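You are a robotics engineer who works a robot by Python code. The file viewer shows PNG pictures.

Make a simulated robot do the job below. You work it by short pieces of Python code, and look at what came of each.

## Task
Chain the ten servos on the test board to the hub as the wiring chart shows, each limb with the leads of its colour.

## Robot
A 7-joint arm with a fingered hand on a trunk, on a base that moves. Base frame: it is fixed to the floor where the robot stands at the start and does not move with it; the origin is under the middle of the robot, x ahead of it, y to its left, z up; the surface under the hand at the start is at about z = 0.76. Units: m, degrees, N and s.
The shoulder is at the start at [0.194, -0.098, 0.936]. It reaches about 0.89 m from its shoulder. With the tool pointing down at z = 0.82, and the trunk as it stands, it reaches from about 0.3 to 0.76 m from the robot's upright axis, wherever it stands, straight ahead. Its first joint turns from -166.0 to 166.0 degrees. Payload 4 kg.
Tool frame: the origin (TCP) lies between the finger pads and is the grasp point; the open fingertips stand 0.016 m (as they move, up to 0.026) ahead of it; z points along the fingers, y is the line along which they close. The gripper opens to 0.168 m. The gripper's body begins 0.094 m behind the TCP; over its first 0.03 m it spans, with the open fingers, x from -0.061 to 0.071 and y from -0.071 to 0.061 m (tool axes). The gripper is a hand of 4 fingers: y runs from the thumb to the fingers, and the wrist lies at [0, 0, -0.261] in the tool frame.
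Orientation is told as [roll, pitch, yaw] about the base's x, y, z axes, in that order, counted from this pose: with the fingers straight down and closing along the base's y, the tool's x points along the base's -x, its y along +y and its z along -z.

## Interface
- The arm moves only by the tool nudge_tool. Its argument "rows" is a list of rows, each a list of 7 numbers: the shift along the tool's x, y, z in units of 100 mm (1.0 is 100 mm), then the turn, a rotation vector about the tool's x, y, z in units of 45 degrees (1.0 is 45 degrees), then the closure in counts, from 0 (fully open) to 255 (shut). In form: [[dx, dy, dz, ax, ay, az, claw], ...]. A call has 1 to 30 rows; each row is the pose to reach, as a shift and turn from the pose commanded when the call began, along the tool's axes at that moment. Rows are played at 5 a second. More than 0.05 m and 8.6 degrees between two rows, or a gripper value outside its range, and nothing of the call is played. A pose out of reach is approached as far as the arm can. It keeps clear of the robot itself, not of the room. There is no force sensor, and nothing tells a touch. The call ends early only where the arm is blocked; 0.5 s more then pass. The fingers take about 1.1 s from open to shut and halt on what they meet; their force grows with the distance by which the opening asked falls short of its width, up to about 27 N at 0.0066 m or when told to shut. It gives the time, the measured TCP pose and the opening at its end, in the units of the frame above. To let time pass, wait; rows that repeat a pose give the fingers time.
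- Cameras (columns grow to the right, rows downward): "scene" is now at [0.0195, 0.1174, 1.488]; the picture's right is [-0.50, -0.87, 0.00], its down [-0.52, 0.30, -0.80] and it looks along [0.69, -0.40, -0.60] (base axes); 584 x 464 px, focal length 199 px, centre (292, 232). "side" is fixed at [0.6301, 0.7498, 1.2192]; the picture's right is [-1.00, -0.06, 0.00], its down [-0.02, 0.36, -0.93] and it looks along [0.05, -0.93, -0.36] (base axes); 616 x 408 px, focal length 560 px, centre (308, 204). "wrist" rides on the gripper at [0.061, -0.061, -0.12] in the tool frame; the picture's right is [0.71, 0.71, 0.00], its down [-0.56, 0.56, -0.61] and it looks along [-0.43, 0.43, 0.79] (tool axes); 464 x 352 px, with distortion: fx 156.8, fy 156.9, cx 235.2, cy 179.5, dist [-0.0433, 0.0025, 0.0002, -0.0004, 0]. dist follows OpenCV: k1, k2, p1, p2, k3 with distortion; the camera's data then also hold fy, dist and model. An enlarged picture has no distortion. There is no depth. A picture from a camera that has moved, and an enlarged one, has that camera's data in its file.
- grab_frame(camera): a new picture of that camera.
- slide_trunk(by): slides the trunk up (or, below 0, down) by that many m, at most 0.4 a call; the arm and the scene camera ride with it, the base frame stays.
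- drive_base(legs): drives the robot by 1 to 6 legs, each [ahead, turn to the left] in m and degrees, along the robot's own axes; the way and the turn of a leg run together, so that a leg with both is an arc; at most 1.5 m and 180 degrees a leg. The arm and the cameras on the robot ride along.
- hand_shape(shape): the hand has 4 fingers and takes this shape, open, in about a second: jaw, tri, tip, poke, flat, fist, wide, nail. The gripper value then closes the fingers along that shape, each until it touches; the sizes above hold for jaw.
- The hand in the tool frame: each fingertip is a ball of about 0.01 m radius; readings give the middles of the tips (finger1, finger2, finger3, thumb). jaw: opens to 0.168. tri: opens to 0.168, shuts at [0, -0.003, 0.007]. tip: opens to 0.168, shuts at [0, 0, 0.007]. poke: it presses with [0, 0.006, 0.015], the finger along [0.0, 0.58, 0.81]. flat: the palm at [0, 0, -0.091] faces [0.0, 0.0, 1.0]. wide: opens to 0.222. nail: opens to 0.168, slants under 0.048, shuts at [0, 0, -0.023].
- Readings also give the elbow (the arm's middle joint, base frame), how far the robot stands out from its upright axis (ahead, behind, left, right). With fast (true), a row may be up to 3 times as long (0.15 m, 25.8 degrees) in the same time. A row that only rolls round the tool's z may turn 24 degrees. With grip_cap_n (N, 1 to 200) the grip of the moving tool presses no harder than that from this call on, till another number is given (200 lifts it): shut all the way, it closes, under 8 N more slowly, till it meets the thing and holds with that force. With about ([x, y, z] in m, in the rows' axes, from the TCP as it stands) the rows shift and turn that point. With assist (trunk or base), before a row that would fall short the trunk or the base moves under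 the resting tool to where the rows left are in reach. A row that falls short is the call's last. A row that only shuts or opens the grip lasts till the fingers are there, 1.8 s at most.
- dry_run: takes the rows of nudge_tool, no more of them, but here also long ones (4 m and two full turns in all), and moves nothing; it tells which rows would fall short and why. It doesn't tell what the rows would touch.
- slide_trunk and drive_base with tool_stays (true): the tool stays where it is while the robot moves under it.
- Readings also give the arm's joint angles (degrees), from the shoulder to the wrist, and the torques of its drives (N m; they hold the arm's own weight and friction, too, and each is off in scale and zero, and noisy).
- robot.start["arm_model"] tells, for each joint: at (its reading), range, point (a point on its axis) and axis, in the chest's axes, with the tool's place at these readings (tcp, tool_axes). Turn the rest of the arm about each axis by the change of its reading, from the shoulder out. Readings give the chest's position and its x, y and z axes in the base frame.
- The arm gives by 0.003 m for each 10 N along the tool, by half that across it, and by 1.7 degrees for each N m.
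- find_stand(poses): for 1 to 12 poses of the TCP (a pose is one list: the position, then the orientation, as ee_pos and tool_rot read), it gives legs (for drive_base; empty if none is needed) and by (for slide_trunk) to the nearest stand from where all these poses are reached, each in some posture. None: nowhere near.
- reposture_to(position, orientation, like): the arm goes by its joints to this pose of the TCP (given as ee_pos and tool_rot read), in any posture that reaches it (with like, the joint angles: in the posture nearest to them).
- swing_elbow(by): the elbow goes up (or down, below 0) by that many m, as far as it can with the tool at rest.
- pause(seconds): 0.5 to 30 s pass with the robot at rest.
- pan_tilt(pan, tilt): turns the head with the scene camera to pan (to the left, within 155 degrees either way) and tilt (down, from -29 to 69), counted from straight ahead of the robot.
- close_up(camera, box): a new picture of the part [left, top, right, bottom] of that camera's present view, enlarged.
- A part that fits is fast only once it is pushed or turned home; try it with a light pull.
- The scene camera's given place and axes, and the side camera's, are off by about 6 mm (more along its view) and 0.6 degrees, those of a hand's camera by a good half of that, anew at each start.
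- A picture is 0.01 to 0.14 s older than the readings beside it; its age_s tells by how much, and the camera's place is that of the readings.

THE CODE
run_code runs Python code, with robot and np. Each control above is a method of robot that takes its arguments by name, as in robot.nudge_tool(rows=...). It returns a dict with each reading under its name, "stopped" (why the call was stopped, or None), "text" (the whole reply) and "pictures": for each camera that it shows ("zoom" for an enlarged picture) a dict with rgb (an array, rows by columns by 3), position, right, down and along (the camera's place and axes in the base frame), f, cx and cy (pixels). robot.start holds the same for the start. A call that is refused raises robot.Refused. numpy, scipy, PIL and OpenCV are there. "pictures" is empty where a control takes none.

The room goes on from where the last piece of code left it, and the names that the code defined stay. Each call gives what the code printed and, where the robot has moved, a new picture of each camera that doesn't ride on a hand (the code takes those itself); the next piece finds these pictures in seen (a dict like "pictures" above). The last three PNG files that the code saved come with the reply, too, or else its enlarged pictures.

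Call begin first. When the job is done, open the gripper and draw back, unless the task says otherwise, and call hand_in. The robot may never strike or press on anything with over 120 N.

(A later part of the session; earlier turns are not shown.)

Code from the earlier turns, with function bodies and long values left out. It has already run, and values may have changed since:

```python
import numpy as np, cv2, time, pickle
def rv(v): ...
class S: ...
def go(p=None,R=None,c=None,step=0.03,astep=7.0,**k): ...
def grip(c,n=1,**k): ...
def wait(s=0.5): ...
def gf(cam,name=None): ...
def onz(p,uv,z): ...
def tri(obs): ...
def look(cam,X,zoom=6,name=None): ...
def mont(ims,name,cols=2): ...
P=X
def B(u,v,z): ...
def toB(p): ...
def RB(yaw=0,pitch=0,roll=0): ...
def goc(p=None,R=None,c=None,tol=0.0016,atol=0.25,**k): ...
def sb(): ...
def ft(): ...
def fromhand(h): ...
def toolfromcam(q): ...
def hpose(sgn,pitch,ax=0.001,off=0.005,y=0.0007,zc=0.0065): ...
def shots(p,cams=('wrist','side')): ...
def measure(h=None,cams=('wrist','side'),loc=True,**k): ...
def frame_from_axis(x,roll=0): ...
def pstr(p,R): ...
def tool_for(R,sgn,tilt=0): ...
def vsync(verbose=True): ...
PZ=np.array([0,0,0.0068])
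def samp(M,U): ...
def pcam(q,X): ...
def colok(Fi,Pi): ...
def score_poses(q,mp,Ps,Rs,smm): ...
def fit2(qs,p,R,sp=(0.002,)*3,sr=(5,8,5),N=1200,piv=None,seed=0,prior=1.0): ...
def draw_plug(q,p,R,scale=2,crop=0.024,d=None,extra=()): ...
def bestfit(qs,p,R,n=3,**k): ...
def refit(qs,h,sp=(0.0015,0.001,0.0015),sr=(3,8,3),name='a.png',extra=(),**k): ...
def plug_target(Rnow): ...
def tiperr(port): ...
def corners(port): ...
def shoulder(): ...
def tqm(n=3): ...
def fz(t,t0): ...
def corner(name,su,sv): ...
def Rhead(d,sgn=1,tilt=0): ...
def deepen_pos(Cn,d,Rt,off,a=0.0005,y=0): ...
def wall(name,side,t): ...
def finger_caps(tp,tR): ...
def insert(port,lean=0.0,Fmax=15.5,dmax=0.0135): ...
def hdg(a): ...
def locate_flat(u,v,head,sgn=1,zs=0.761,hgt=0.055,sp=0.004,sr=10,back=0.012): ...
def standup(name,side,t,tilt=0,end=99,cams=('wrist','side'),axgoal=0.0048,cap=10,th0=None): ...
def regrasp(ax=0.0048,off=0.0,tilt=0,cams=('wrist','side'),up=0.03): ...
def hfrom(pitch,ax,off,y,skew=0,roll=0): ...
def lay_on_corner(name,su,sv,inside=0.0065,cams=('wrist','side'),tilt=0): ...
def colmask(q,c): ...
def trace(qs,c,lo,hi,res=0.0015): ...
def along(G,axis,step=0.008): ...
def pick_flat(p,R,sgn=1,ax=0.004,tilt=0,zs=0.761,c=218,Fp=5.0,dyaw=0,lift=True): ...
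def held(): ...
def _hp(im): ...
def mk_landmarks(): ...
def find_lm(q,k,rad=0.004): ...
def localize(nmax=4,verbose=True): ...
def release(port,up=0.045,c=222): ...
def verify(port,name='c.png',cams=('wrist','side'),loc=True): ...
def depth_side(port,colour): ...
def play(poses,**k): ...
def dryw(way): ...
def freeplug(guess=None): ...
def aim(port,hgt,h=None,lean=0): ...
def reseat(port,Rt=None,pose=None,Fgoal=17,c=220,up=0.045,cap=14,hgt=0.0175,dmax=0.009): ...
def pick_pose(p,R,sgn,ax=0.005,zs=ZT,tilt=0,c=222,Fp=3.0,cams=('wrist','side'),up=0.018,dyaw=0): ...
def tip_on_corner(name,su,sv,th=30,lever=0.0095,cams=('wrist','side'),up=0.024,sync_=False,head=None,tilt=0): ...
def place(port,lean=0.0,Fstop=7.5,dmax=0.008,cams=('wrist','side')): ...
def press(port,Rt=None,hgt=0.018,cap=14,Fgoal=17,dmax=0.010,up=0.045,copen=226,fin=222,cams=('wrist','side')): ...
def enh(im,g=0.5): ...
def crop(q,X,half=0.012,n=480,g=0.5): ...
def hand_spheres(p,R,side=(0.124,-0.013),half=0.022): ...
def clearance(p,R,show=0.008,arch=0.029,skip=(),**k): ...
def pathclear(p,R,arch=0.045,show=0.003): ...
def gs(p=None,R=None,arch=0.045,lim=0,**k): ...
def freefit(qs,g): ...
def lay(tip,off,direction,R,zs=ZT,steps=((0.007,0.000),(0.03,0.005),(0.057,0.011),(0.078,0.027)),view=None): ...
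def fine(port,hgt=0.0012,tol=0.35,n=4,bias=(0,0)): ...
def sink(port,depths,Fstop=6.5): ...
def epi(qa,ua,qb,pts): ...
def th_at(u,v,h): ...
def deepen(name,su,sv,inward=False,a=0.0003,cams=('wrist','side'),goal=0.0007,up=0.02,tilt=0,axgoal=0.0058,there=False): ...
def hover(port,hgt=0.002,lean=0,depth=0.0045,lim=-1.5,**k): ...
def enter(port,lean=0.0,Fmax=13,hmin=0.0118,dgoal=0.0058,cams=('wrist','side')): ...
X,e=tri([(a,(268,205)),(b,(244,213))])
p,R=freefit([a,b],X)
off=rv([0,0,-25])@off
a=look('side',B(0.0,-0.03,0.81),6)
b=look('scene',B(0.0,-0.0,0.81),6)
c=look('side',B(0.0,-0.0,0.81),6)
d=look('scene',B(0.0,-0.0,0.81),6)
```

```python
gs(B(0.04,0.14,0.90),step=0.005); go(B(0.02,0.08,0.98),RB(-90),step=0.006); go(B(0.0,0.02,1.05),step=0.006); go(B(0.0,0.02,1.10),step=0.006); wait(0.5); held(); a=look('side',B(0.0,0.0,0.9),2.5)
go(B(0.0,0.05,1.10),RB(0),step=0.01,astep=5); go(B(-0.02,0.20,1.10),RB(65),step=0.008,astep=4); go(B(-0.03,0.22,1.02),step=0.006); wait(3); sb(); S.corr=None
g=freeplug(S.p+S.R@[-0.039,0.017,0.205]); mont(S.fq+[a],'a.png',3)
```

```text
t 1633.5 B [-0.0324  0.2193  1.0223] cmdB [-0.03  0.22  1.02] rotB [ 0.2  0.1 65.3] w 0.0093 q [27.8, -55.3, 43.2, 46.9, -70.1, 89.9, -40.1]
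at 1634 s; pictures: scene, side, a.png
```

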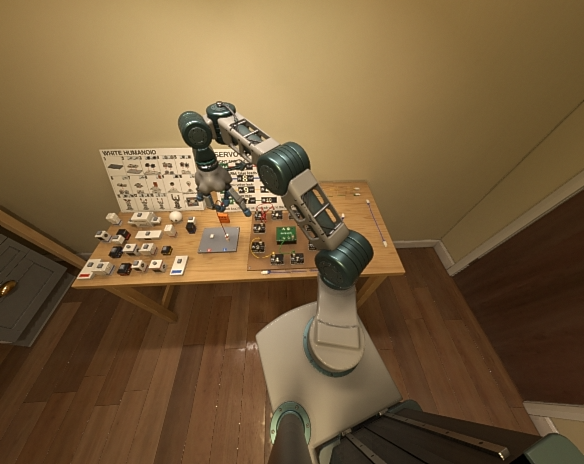

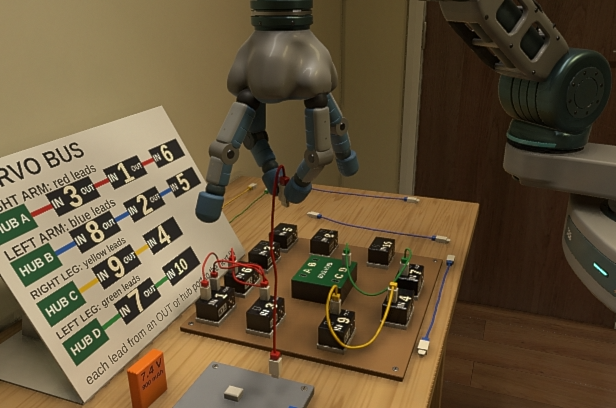

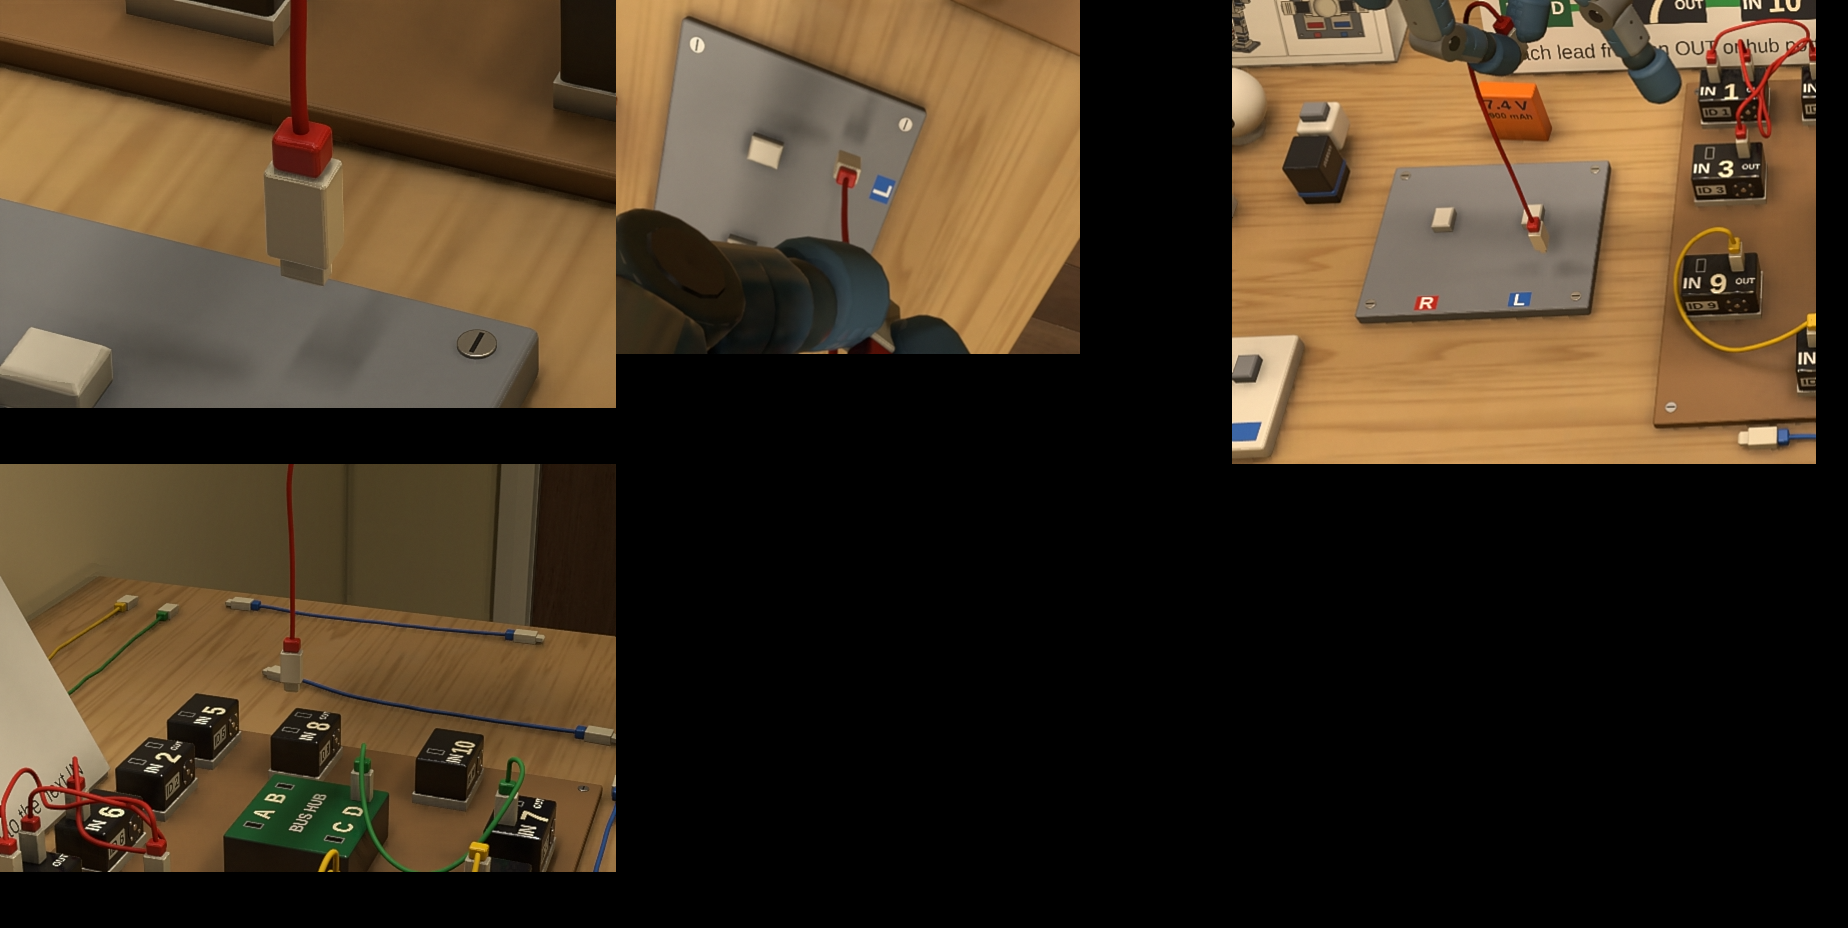

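```python
wait(0.5); held(); print(ft()); sb()
a,b,c=S.fq
X,e=tri([(a,(302,222)),(b,(232,166))]); print(toB(X),e)
for q in S.fq: q['caps']=finger_caps(S.p,S.R)
S.p,S.R=toolfromcam(b); p,R=freefit([a,b],X); off=toB(p+R[:,0]*0.017)-toB(S.cp); print(off)
print('plate corners',toB(onz(b,(68,17),0.769)),toB(onz(b,(309,109),0.769)),toB(onz(a,(538,330),0.769)),'peg',toB(tri([(a,(50,358)),(b,(148,153))])[0]))
print(toB(tri([(a,(538,330)),(b,(309,109))])[0]))
mont([draw_plug(q,p,R) for q in (a,b)],'a.png')
```

```text
w=9.3 f2=[-0.3 11.   5.5] th=[  0.  -10.3   5. ] side=[96.6  4.6] z=1.0223 tq=[-22.26, -4.89]
t 1634.0 B [-0.0324  0.2193  1.0223] cmdB [-0.03  0.22  1.02] rotB [ 0.2  0.1 65.3] w 0.0093 q [27.8, -55.3, 43.2, 46.9, -70.1, 89.9, -40.1]
[-0.0284  0.2563  0.8092] [0.0005741721670095216, 0.0005741721670094391]
free tip [-0.0279  0.2556  0.7953] from tcp [ 0.0034  0.0362 -0.2259] wide axis 178 [0.4, 0.35]
[ 0.0021  0.0356 -0.2247]
plate corners [0.0742 0.2245 0.769 ] [-0.0633  0.2237  0.769 ] [-0.0639  0.2238  0.769 ] peg [0.0175 0.2761 0.7793]
[-0.0636  0.2237  0.7687]
at 1634 s; pictures: scene, side, a.png
```

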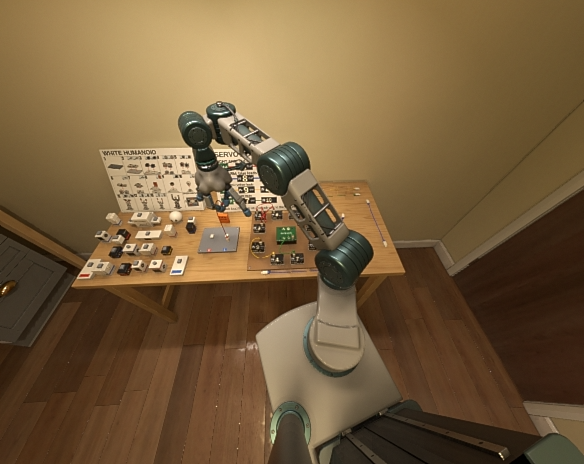

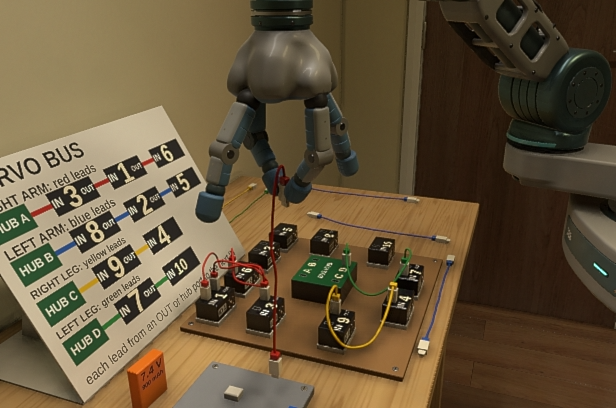

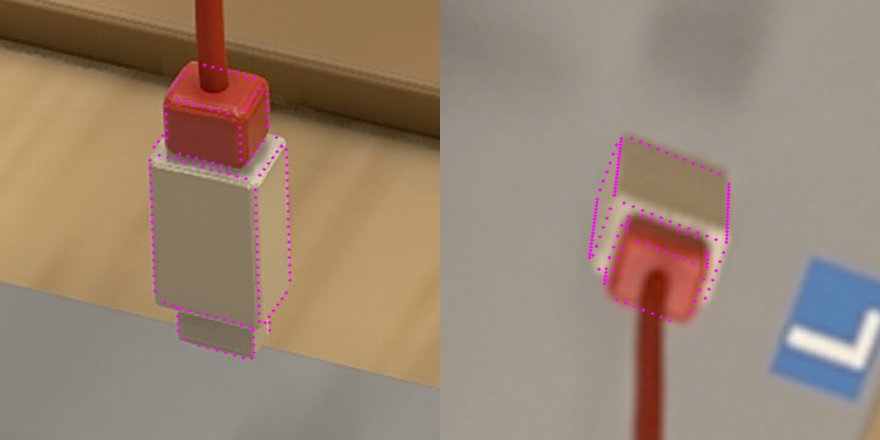

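```python
lay((-0.013,0.264),off,-83,RB(65),zs=0.769,view=B(-0.013,0.245,0.795))
```

```text
t 1646.5 B [-0.0062  0.1505  0.9676] cmdB [-0.0056  0.151   0.9667] rotB [ 0.2  0.  65.3] w 0.0088 q [54.1, -77.1, 56.3, 33.9, -68.2, 89.9, -46.7]
at 1646 s; pictures: scene, side, a.png
```

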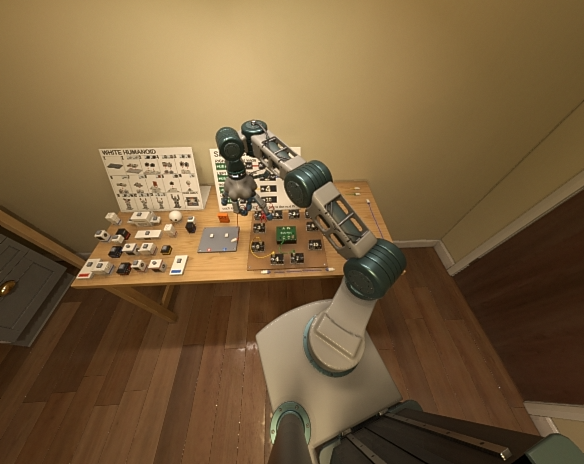

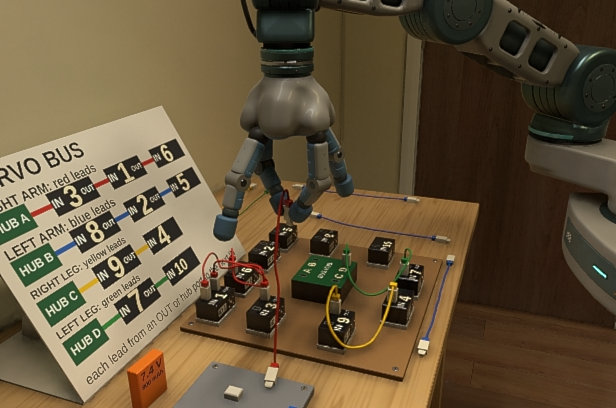

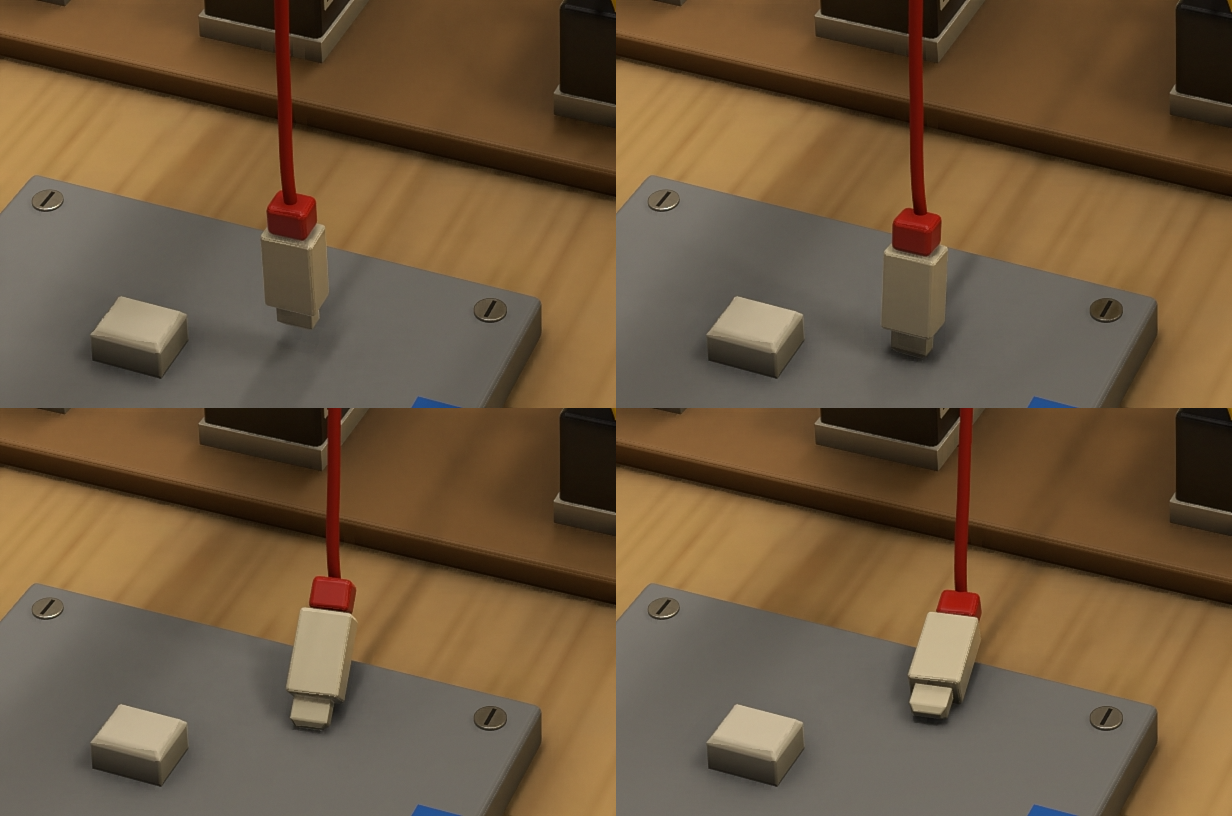

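```python
gs(B(-0.003,0.125,0.925),RB(75),step=0.005,astep=3); wait(0.5); a=look('side',B(0.0,0.19,0.81),3)
gs(B(0.005,0.085,0.885),RB(85),step=0.005,astep=3); wait(0.5); b=look('side',B(0.0,0.19,0.81),3)
gs(B(0.024,0.034,0.848),RB(90),step=0.004,astep=3); wait(0.5); c=look('side',B(0.0,0.17,0.81),3); vsync()
measure(loc=False,n=3); mont([a,b,c,look('side',B(-0.01,0.22,0.775),6)]+S.ims,'a.png',3); sb()
```

```text
loc 10 d [-0.5  0.8  0.2] sig [0.39 0.22 0.19] res 10.5 tcp-cmd [-0.89 -0.58  0.23]
{'pitch': 87.3, 'ax': 0.002, 'off': 0.0021, 'y': -0.0011} skew -0.4 roll -2.0 [0.44, 0.27] [(0.1, 1.1, -0.3), (0.1, 1.4, -0.3)]
t 1657.3 B [0.0231 0.0334 0.8482] cmdB [0.0231 0.0334 0.8482] rotB [-0.1 -0.3 90.1] w 0.0084 q [82.0, -92.3, 80.3, 10.0, -70.0, 89.7, -82.4]
at 1657 s; pictures: scene, side, a.png
```

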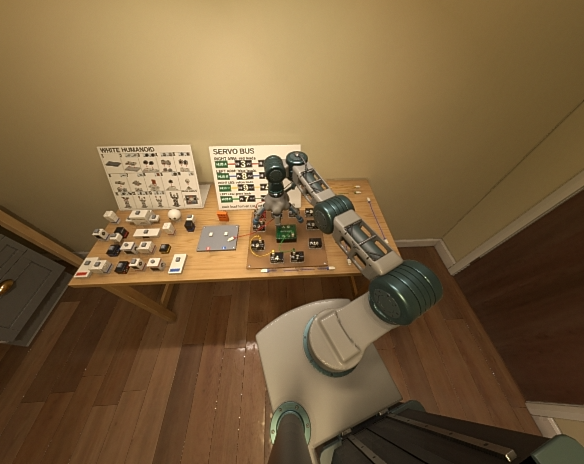

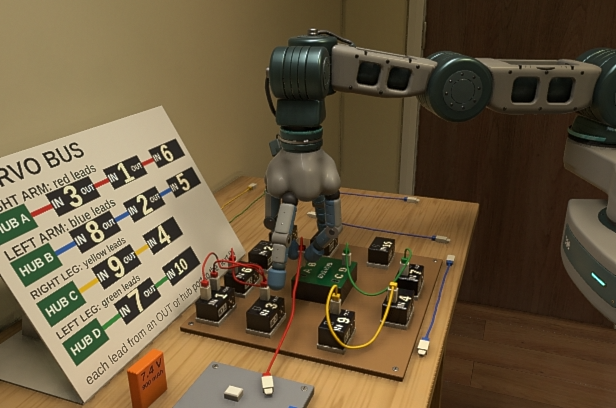

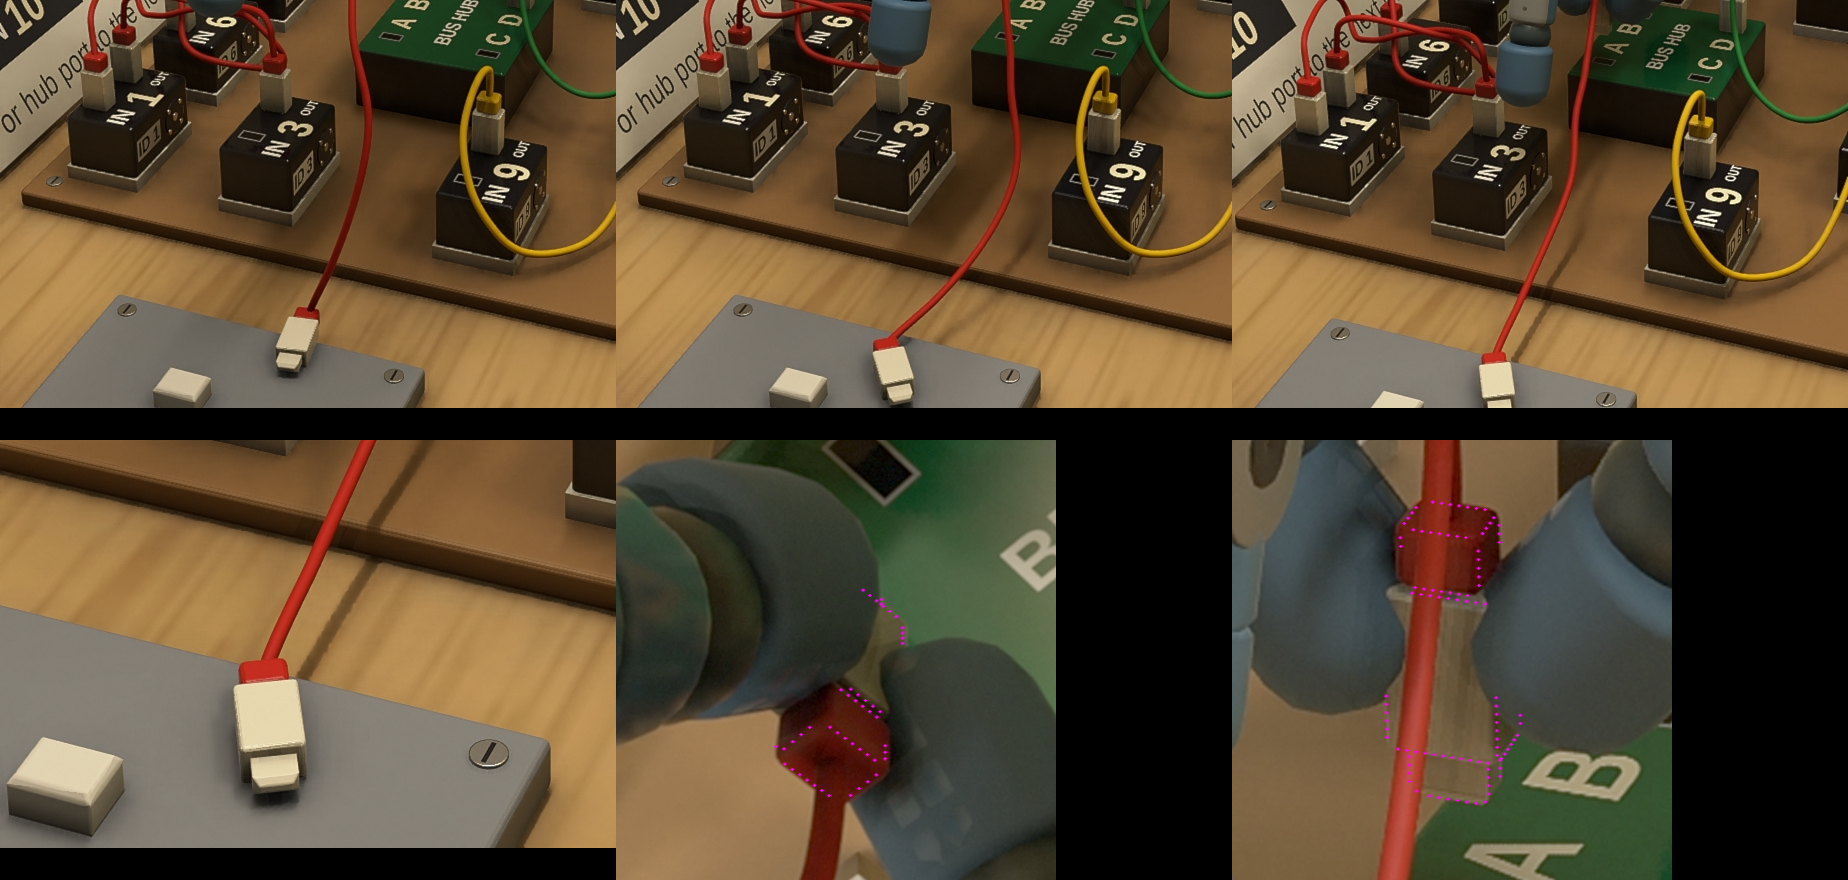

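```python
print(dryw([aim('A',0.002),aim('A',-0.012)]))
e,a=hover('A'); fine('A'); I=S.ims; ok=enter('A'); print(ok,ft()); sb()
mont(I+S.ims+[crop(S.qs[1],P['A']+[0,0,0.003],n=440)],'a.png',3)
```

```text
every row is in reach

rot [ 0.4 -2.7 88. ] {}
loc 8 d [0.2 0.4 0.3] sig [0.18 0.19 0.07] res 22.5 tcp-cmd [ 0.41  0.8  -0.1 ]
{'pitch': 86.7, 'ax': 0.0022, 'off': 0.0022, 'y': -0.0006} skew -0.5 roll -2.5 [0.46, 0.22] [(0.0, 0.1, -0.0), (0.0, 0.1, -0.0)]
  A: tip du -0.06 dv 0.63 dz 1.63 mm; tilt about u -0.7 v 0.0 yaw 0.8
  A: tip du 0.02 dv 0.02 dz 1.63 mm; tilt about u -0.1 v 0.1 yaw 0.2
push [(2, 2.0, 0.0), (4, 5.1, 0.0), (5, 7.1, 2.9), (6, 8.9, 3.4), (7, 10.5, 4.0), (8, 11.9, 4.2), (9, 10.8, 5.5), (10, 10.8, 6.5)]
{'pitch': 91.8, 'ax': -0.0007, 'off': 0.0021, 'y': -0.0006} skew -0.4 roll -3.0 [0.48, 0.25] [(2.3, 5.0, -0.3), (2.3, 5.0, -0.5)]
  A: tip du 0.38 dv 0.12 dz -3.34 mm; tilt about u 5.0 v -0.2 yaw 0.7
True w=8.3 f2=[ 0.5 10.   5. ] th=[ -0.2 -10.3   4.8] side=[96.6  4.6] z=0.8225 tq=[-19.79, -3.42]
t 1670.8 B [0.0257 0.0243 0.8225] cmdB [0.0254 0.0255 0.8189] rotB [ 0.5 -3.3 87.7] w 0.0083 q [86.7, -94.6, 86.9, 3.4, -66.7, 86.7, -85.8]
at 1671 s; pictures: scene, side, a.png
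```

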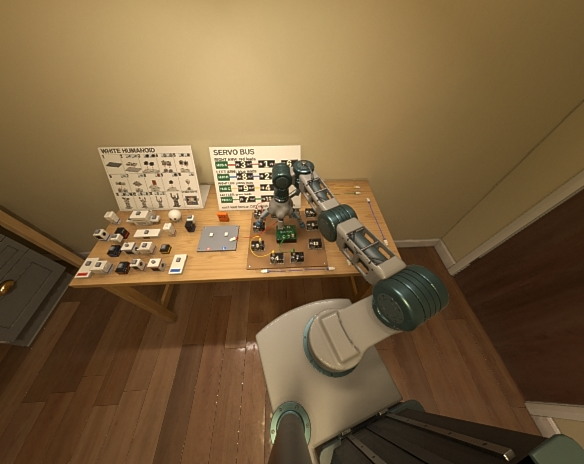

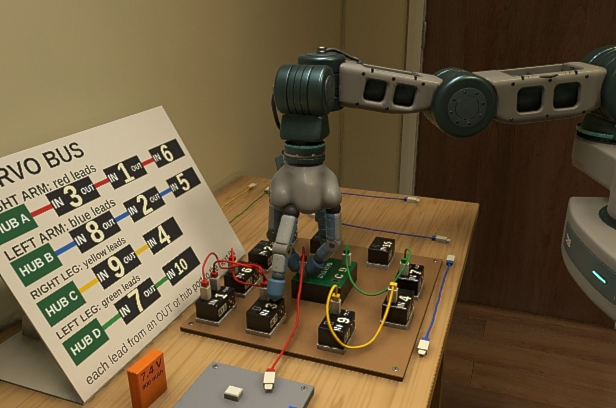

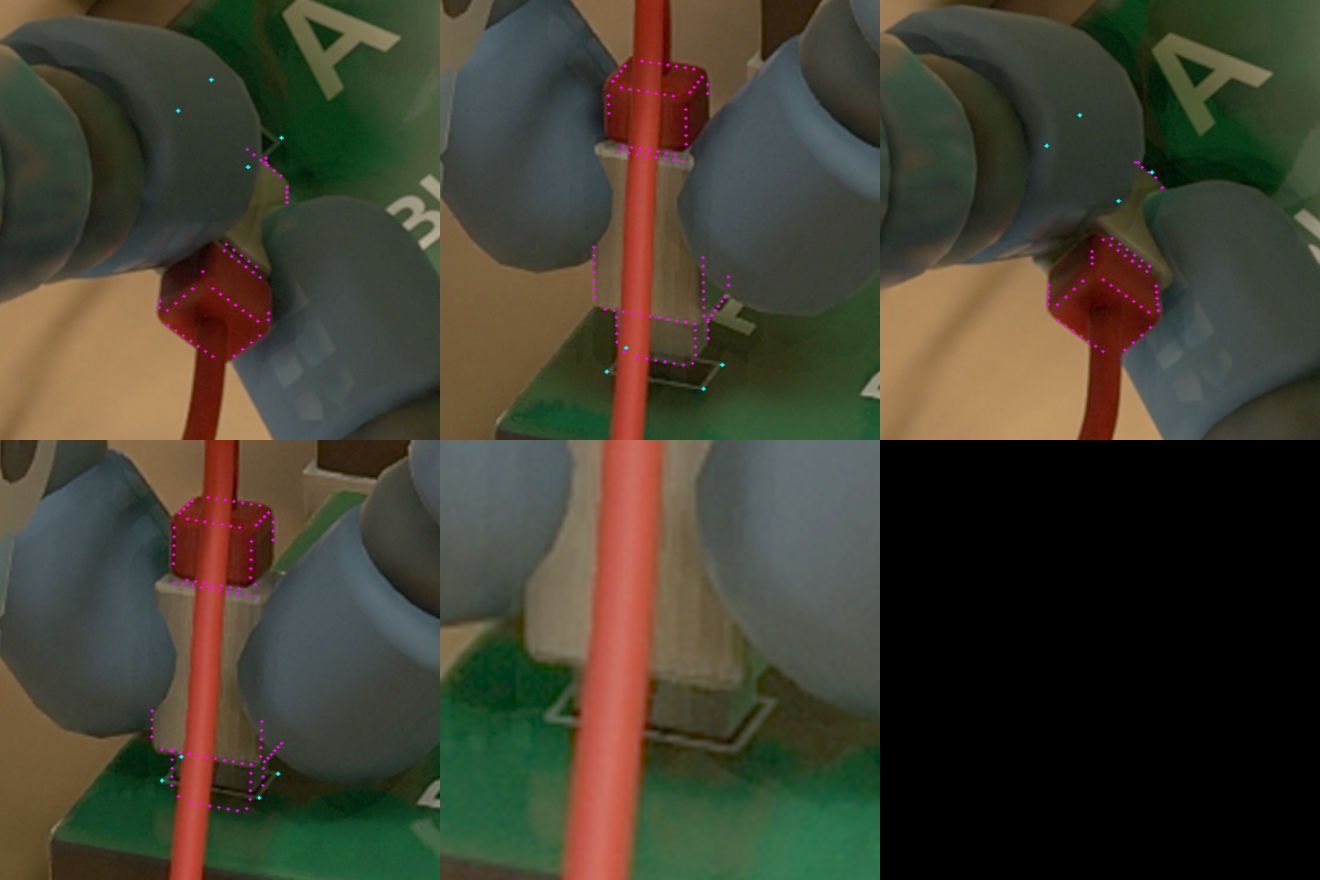

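```python
go(S.cp+[0,0,0.003],step=0.001)
print(press('A',RB(90),hgt=0.019,dmax=0.013,copen=229)); sb()
```

```text
w=11.7 f2=[-0.4 13.   6.5] th=[ -0.2 -13.    4.6] side=[109.9  -1.1] z=0.8291 tq=[-28.4, -5.71]
press [(7.2, 0.5), (9.3, 2.5), (11.5, 1.7), (12.6, 1.7), (14.4, 2.0), (13.0, 4.6), (12.9, 4.7), (13.9, 4.4), (13.4, 4.9), (16.3, 6.2), (17.6, 5.3)]
verify [0.39, 0.32]  A: tip du 0.25 dv 0.24 dz -7.10 mm; tilt about u 0.2 v -0.4 yaw -1.8
True
t 1694.8 B [0.026  0.0284 0.8658] cmdB [0.0261 0.0281 0.8647] rotB [-0.1 -0.3 90.2] w 0.0227 q [83.6, -93.4, 77.7, 12.2, -67.2, 89.9, -85.8]
at 1695 s; pictures: scene, side, c.png
```

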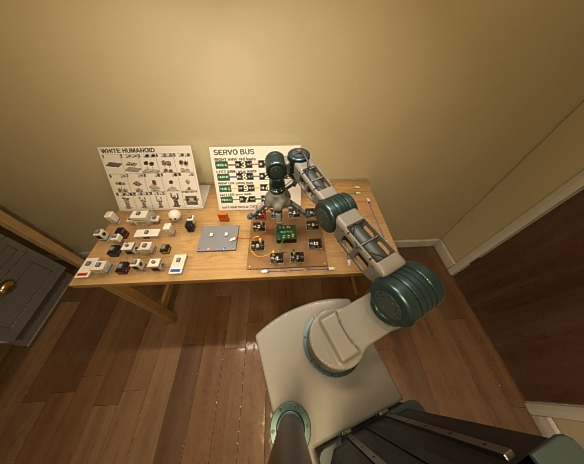

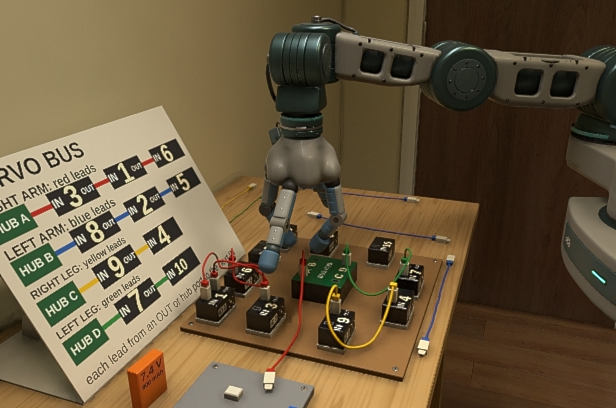

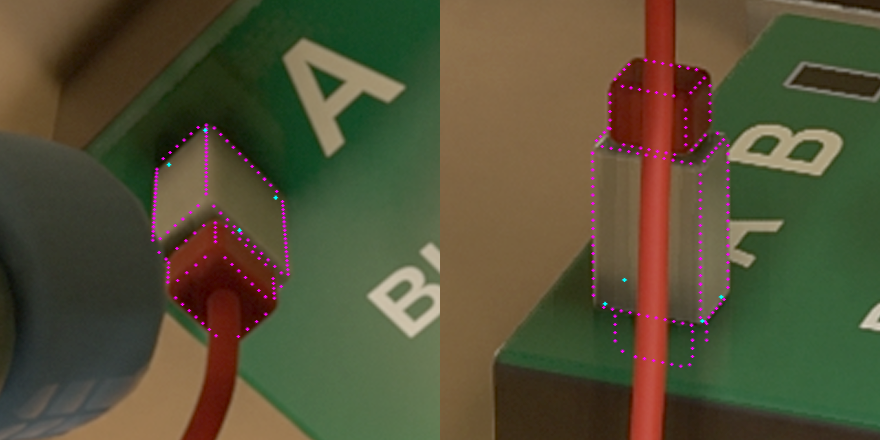

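```python
go(S.cp+[0,0,0.065],step=0.01); gs(B(0.0,0.12,0.93),RB(10),step=0.015,astep=6); gs(B(-0.012,0.235,0.90),RB(-75),step=0.015,astep=6)
p,R=locate_flat(-0.014,0.243,103,1,zs=0.769,hgt=0.07,sp=0.005,sr=10); sb()
qs=[S.q,look('side',p,6)]; qs[1]['caps']=qs[0]['caps']
p2,R2,sc=bestfit(qs,p,R,n=3,sp=(0.001,0.001,0.001),sr=(3,4,2)); print(pstr(p2,R2),sc)
mont([draw_plug(q,p2,R2) for q in qs]+[look('wrist',p,2)],'a.png',3)
Rt=tool_for(R,1); g=p-R[:,0]*0.004; g[2]=0.769+0.0097; g=g-Rt@PZ; print(toB(g),clearance(g,Rt,show=0.008),clearance(g,Rt,side=(0.112,-0.003),half=0.014,show=0.008))
```

```text
found B [-0.012   0.2391  0.773 ] heading 109.2 down 0.1 roll -0.1 wide [-0.944 -0.329 -0.001] [0.44] [(0.0, 0.0, -0.0), (0.0, 0.0, -0.0)]
t 1705.3 B [-0.0044  0.2372  0.8395] cmdB [-0.0039  0.2367  0.839 ] rotB [ -0.    0.1 -77. ] w 0.0303 q [52.8, -89.8, 72.2, 30.1, -0.1, 77.8, 41.5]
B [-0.0121  0.2396  0.7754] heading 109.2 down 2.0 roll -0.6 wide [-0.944 -0.33  -0.01 ] [0.36, 0.42]
[-0.0107  0.2353  0.7855] {'side-1/s3': -10.8, 'pinch-1/table': 8.0, 'pinch+1/plate': 0.0, 'pinch-1/plate': -0.0, 'side-1/plug_o3': 5.8} {'side-1/s3': -10.8, 'pinch-1/table': 8.0, 'pinch+1/plate': 0.0, 'pinch-1/plate': -0.0}
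at 1705 s; pictures: scene, side, a.png
```

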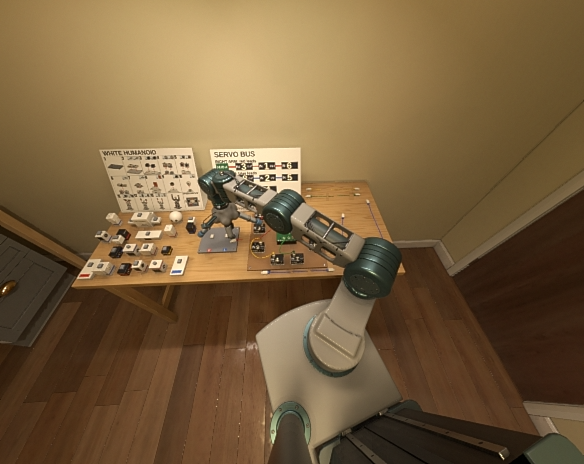

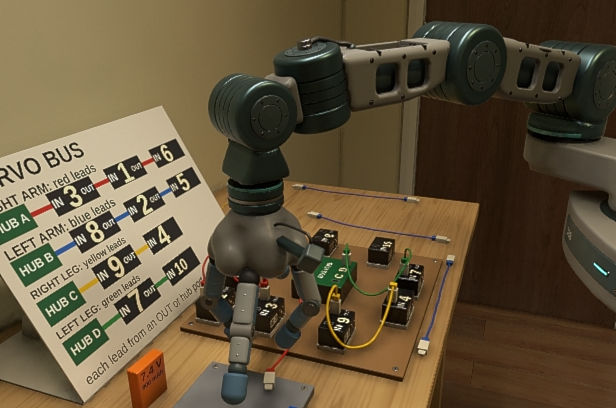

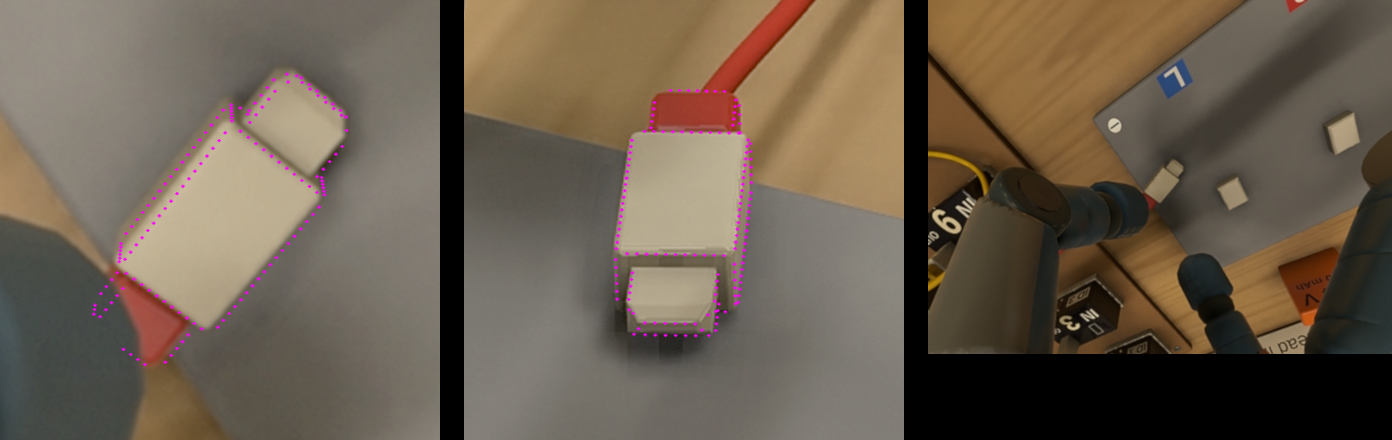

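```python
src='''
def pick_flat(p,R,sgn=1,ax=0.004,tilt=0,zs=0.761,c=222,Fp=5.0,dyaw=0,lift=True,loc=False):
    S.sgn=sgn; TF=lambda R:rv([0,0,dyaw])@tool_for(R,sgn,tilt); Rt=TF(R)
    def tcp(p,R,dz): g=p-R[:,0]*ax; g[2]=zs+0.0097+dz; return g-Rt@PZ
    cl={**clearance(tcp(p,R,0),Rt,show=0.004),**clearance(tcp(p,R,0),Rt,side=(0.112,-0.003),half=0.014,show=0.004)}
    cl={k:float(v) for k,v in cl.items() if not(k.startswith('pinch') and v>-0.6 and k.split('/')[1] in('table','board','shub','plate'))}; print(cl); assert all(v>-1 for v in cl.values())
    goc(tcp(p,R,0.012),Rt,c=c,step=0.008); S.corr=None
    if loc: localize()
    q=look('wrist',p,5); S.p,S.R=toolfromcam(q); q['caps']=finger_caps(S.p,S.R); S.cp=S.p.copy(); q['blue']=S.blue
    p,R,sc=bestfit([q],p,R,n=2,sp=(0.002,0.002,0.0001),sr=(0.5,0.5,5)); print('seen',pstr(p,R),sc,S.spread); I=[draw_plug(q,p,R)]; S.pl=(p,R)
    if sc[0]<0.3: mont(I,'a.png'); raise RuntimeError('poor fit')
    if not dyaw: Rt=TF(R)
    go(tcp(p,R,0.002),Rt,step=0.004); t0=tqm(2)
    for dz in np.arange(-0.001,-0.0036,-0.0008):
        go(tcp(p,R,dz),step=0.002); F=fz(tqm(1),t0)
        if F>Fp: break
    print('down',round(dz,4),F,ft())
    grip(255,grip_cap_n=3); wait(0.5); print(ft()); g=S.cp.copy(); S.g=g
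    play([(g+[0,0,d],Rt,255) for d in ((0.001,0.002,0.003,0.004,0.006,0.009,0.013,0.018) if lift else (0.001,0.002,0.003,0.004))]); wait(0.5); print(ft())
    S.h=hpose(sgn,-tilt,ax,0.0062,0); S.p,S.R=toolfromcam(gf('wrist'))
    if dyaw: S.h=(S.h[0],rv([0,0,dyaw/2])@S.h[1])
    refit(shots(fromhand(S.h)[0],('wrist',)),S.h,sp=(0.0015,0.0008,0.001),sr=(4,4,3+abs(dyaw)/2),n=2); mont(I+S.ims,'a.png')
    f=np.array(S.r['fingertips']); return bool(f[1,1]-f[3,1]>0.02)
'''
open('lib38.py','w').write(src); exec(src)
ok=pick_flat(p,R,1,ax=0.003,zs=0.769,dyaw=-9.5,lift=False,loc=True,c=218); print(ok); sb()
```

```text
{}
loc 3 d [ 0.7 -0.2 -0. ] sig [0.26 0.55 0.48] res 0.3 tcp-cmd [ 0.34  1.19 -0.57]
seen B [-0.0104  0.2401  0.7731] heading 109.0 down 1.0 roll 0.2 wide [-0.945 -0.326  0.003] [0.36] [(0.0, 0.1, -0.0)]
down -0.001 6.5 w=24.7 f2=[-0.4 20.8  6.2] th=[  0.1 -20.9   6.4] side=[124.1 -12.9] z=0.7889 tq=[-19.64, -3.45]
w=10.3 f2=[ 0.3 15.   6.4] th=[ -0.3 -12.2   5. ] side=[118.9  -7.9] z=0.7890 tq=[-20.13, -3.1]
w=9.0 f2=[ 0.3 15.   7.1] th=[ -0.2 -13.1   6.8] side=[112.1  -4.6] z=0.7894 tq=[-24.85, -4.63]
{'pitch': -1.1, 'ax': 0.0057, 'off': 0.0057, 'y': 0.0005} skew -0.0 roll -1.3 [0.48] [(0.0, 0.1, -0.0)]
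True
t 1714.6 B [-0.0099  0.2357  0.7891] cmdB [-0.0094  0.2373  0.7885] rotB [  0.   0. -80.] w 0.009 q [53.7, -91.2, 76.3, 32.2, 0.0, 71.5, 44.8]
at 1715 s; pictures: scene, side, a.png
```

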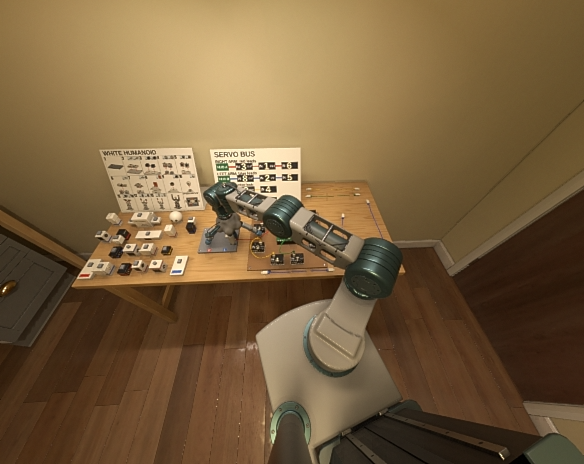

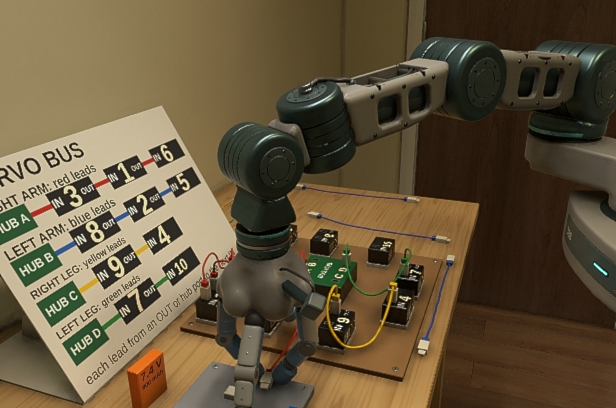

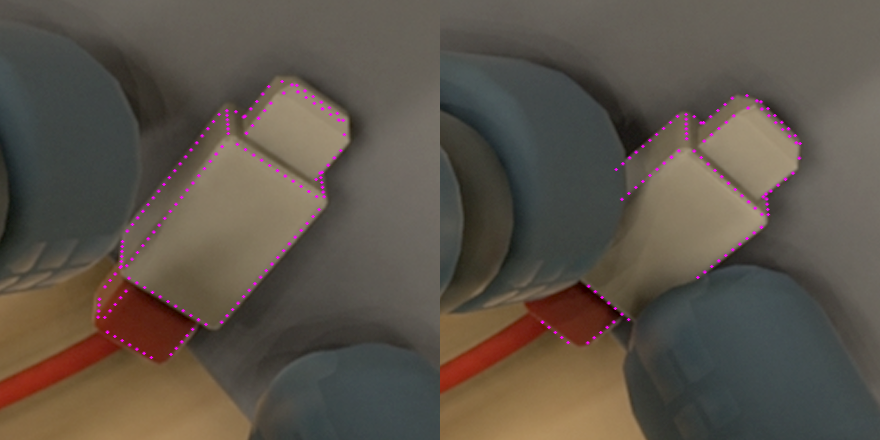

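```python
s=open('lib34.py').read().replace("(-0.07,0.065,0.22,0.395,0.76,0.769)","(-0.064,0.074,0.2235,0.395,0.76,0.772)").replace("(0.016,0.034,0.27,0.29,0.76,0.778)","(0.008,0.027,0.268,0.285,0.76,0.78)"); open('lib34.py','w').write(s); exec(s)
pl=S.pl; go(S.cp-[0,0,0.002],step=0.001); grip(222); wait(0.5)
p=pl[0].copy(); p[2]=0.776; R=frame_from_axis(pl[1][:,0]*[1,1,0])
ok=pick_flat(p,R,1,ax=0.0035,zs=0.772,loc=True); print(ok); sb()
```

```text
{'side-1/s3': 3.7}
loc 3 d [ 1.6  0.6 -0.5] sig [0.28 0.6  0.52] res 0.5 tcp-cmd [-0.89  1.11 -1.28]
seen B [-0.0096  0.2436  0.776 ] heading 98.4 down 0.2 roll -0.0 wide [-0.989 -0.146 -0.001] [0.47] [(0.0, 0.1, -0.0)]
down -0.0026 7.2 w=22.0 f2=[-0.1 20.8  6.1] th=[  0.2 -20.4   6.9] side=[123.8 -13. ] z=0.7898 tq=[-22.62, -4.36]
w=6.6 f2=[ 0.  15.5  6.7] th=[  0.1 -13.3   7.6] side=[119.6  -8.2] z=0.7899 tq=[-22.09, -3.95]
w=5.4 f2=[ 0.  15.5  6.7] th=[  0.  -11.2   7. ] side=[113.1  -3.6] z=0.8042 tq=[-26.83, -5.47]
{'pitch': -0.1, 'ax': 0.0043, 'off': 0.0062, 'y': 0.0005} skew 1.7 roll -0.5 [0.46] [(0.1, 0.1, -0.8)]
True
t 1727.9 B [-0.0078  0.2404  0.8048] cmdB [-0.0091  0.2401  0.8039] rotB [ -0.    0.2 -81.5] w 0.0054 q [52.5, -90.1, 74.0, 32.6, -0.4, 73.4, 46.7]
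at 1728 s; pictures: scene, side, a.png
```

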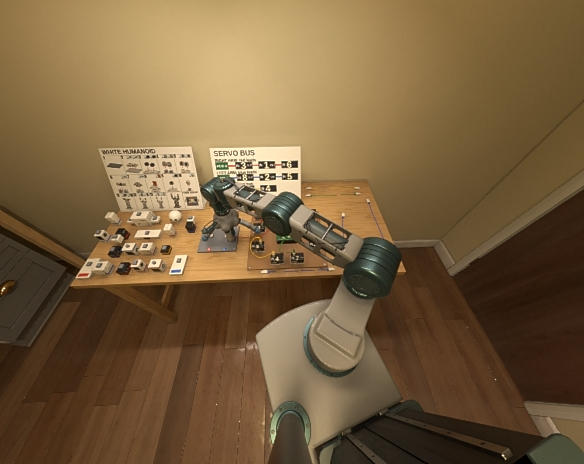

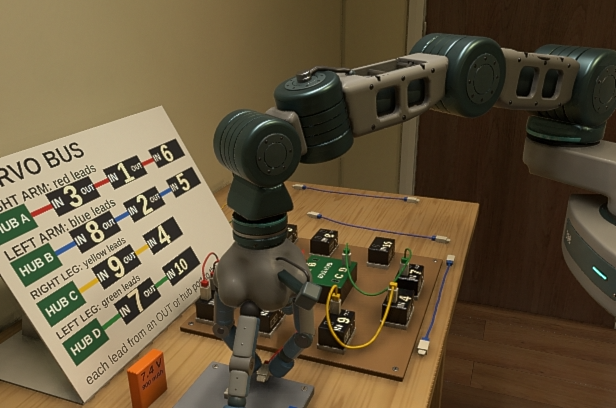

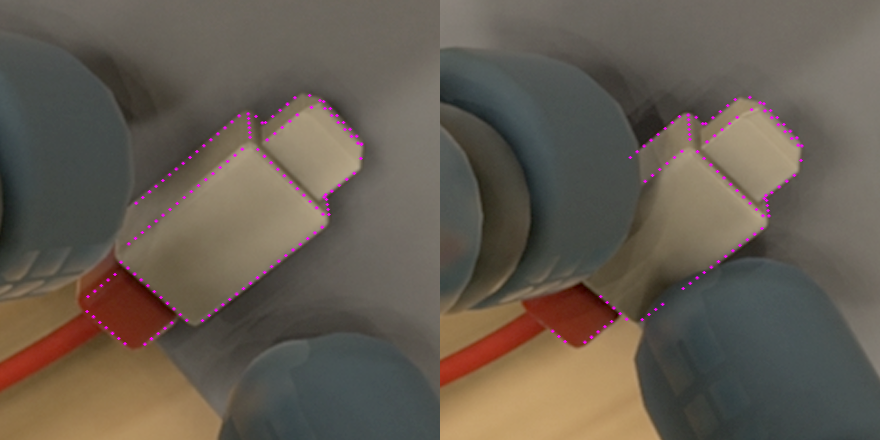

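```python
I=[]
for (u,v,z,hd) in ((-0.006,0.228,0.838,95),(0.025,0.21,0.842,72),(0.052,0.18,0.842,53),(0.0626,0.1524,0.838,45)):
    gs(B(u,v,z),RB(hd-180),step=0.003,astep=2,arch=0.035); wait(0.5); held(); print(ft()); I.append(look('side',B(0.02,0.13,0.82),3.5))
vsync(); measure(loc=False,n=2); mont(I+S.ims,'a.png',3)
```

```text
w=5.4 f2=[ 0.  15.5  6.7] th=[  0.  -11.2   7. ] side=[113.1  -3.6] z=0.8384 tq=[-27.0, -5.49]
w=5.4 f2=[ 0.  15.5  6.7] th=[  0.  -11.2   7. ] side=[113.1  -3.6] z=0.8417 tq=[-26.94, -5.53]
w=5.4 f2=[ 0.  15.5  6.7] th=[  0.  -11.2   7. ] side=[113.1  -3.6] z=0.8411 tq=[-26.92, -5.63]
w=7.6 f2=[ 0.4 13.8  7.4] th=[  0.2 -12.9   7.2] side=[111.9  -3.1] z=0.8372 tq=[-26.84, -5.53]
loc 7 d [ 0.3  1.  -0.8] sig [0.33 0.22 0.17] res 4.4 tcp-cmd [ 0.41 -0.73 -0.82]
{'pitch': -1.3, 'ax': 0.004, 'off': 0.0063, 'y': 0.0004} skew 1.9 roll -4.2 [0.46, 0.35] [(0.1, 0.2, -0.1)]
at 1742 s; pictures: scene, side, a.png
```

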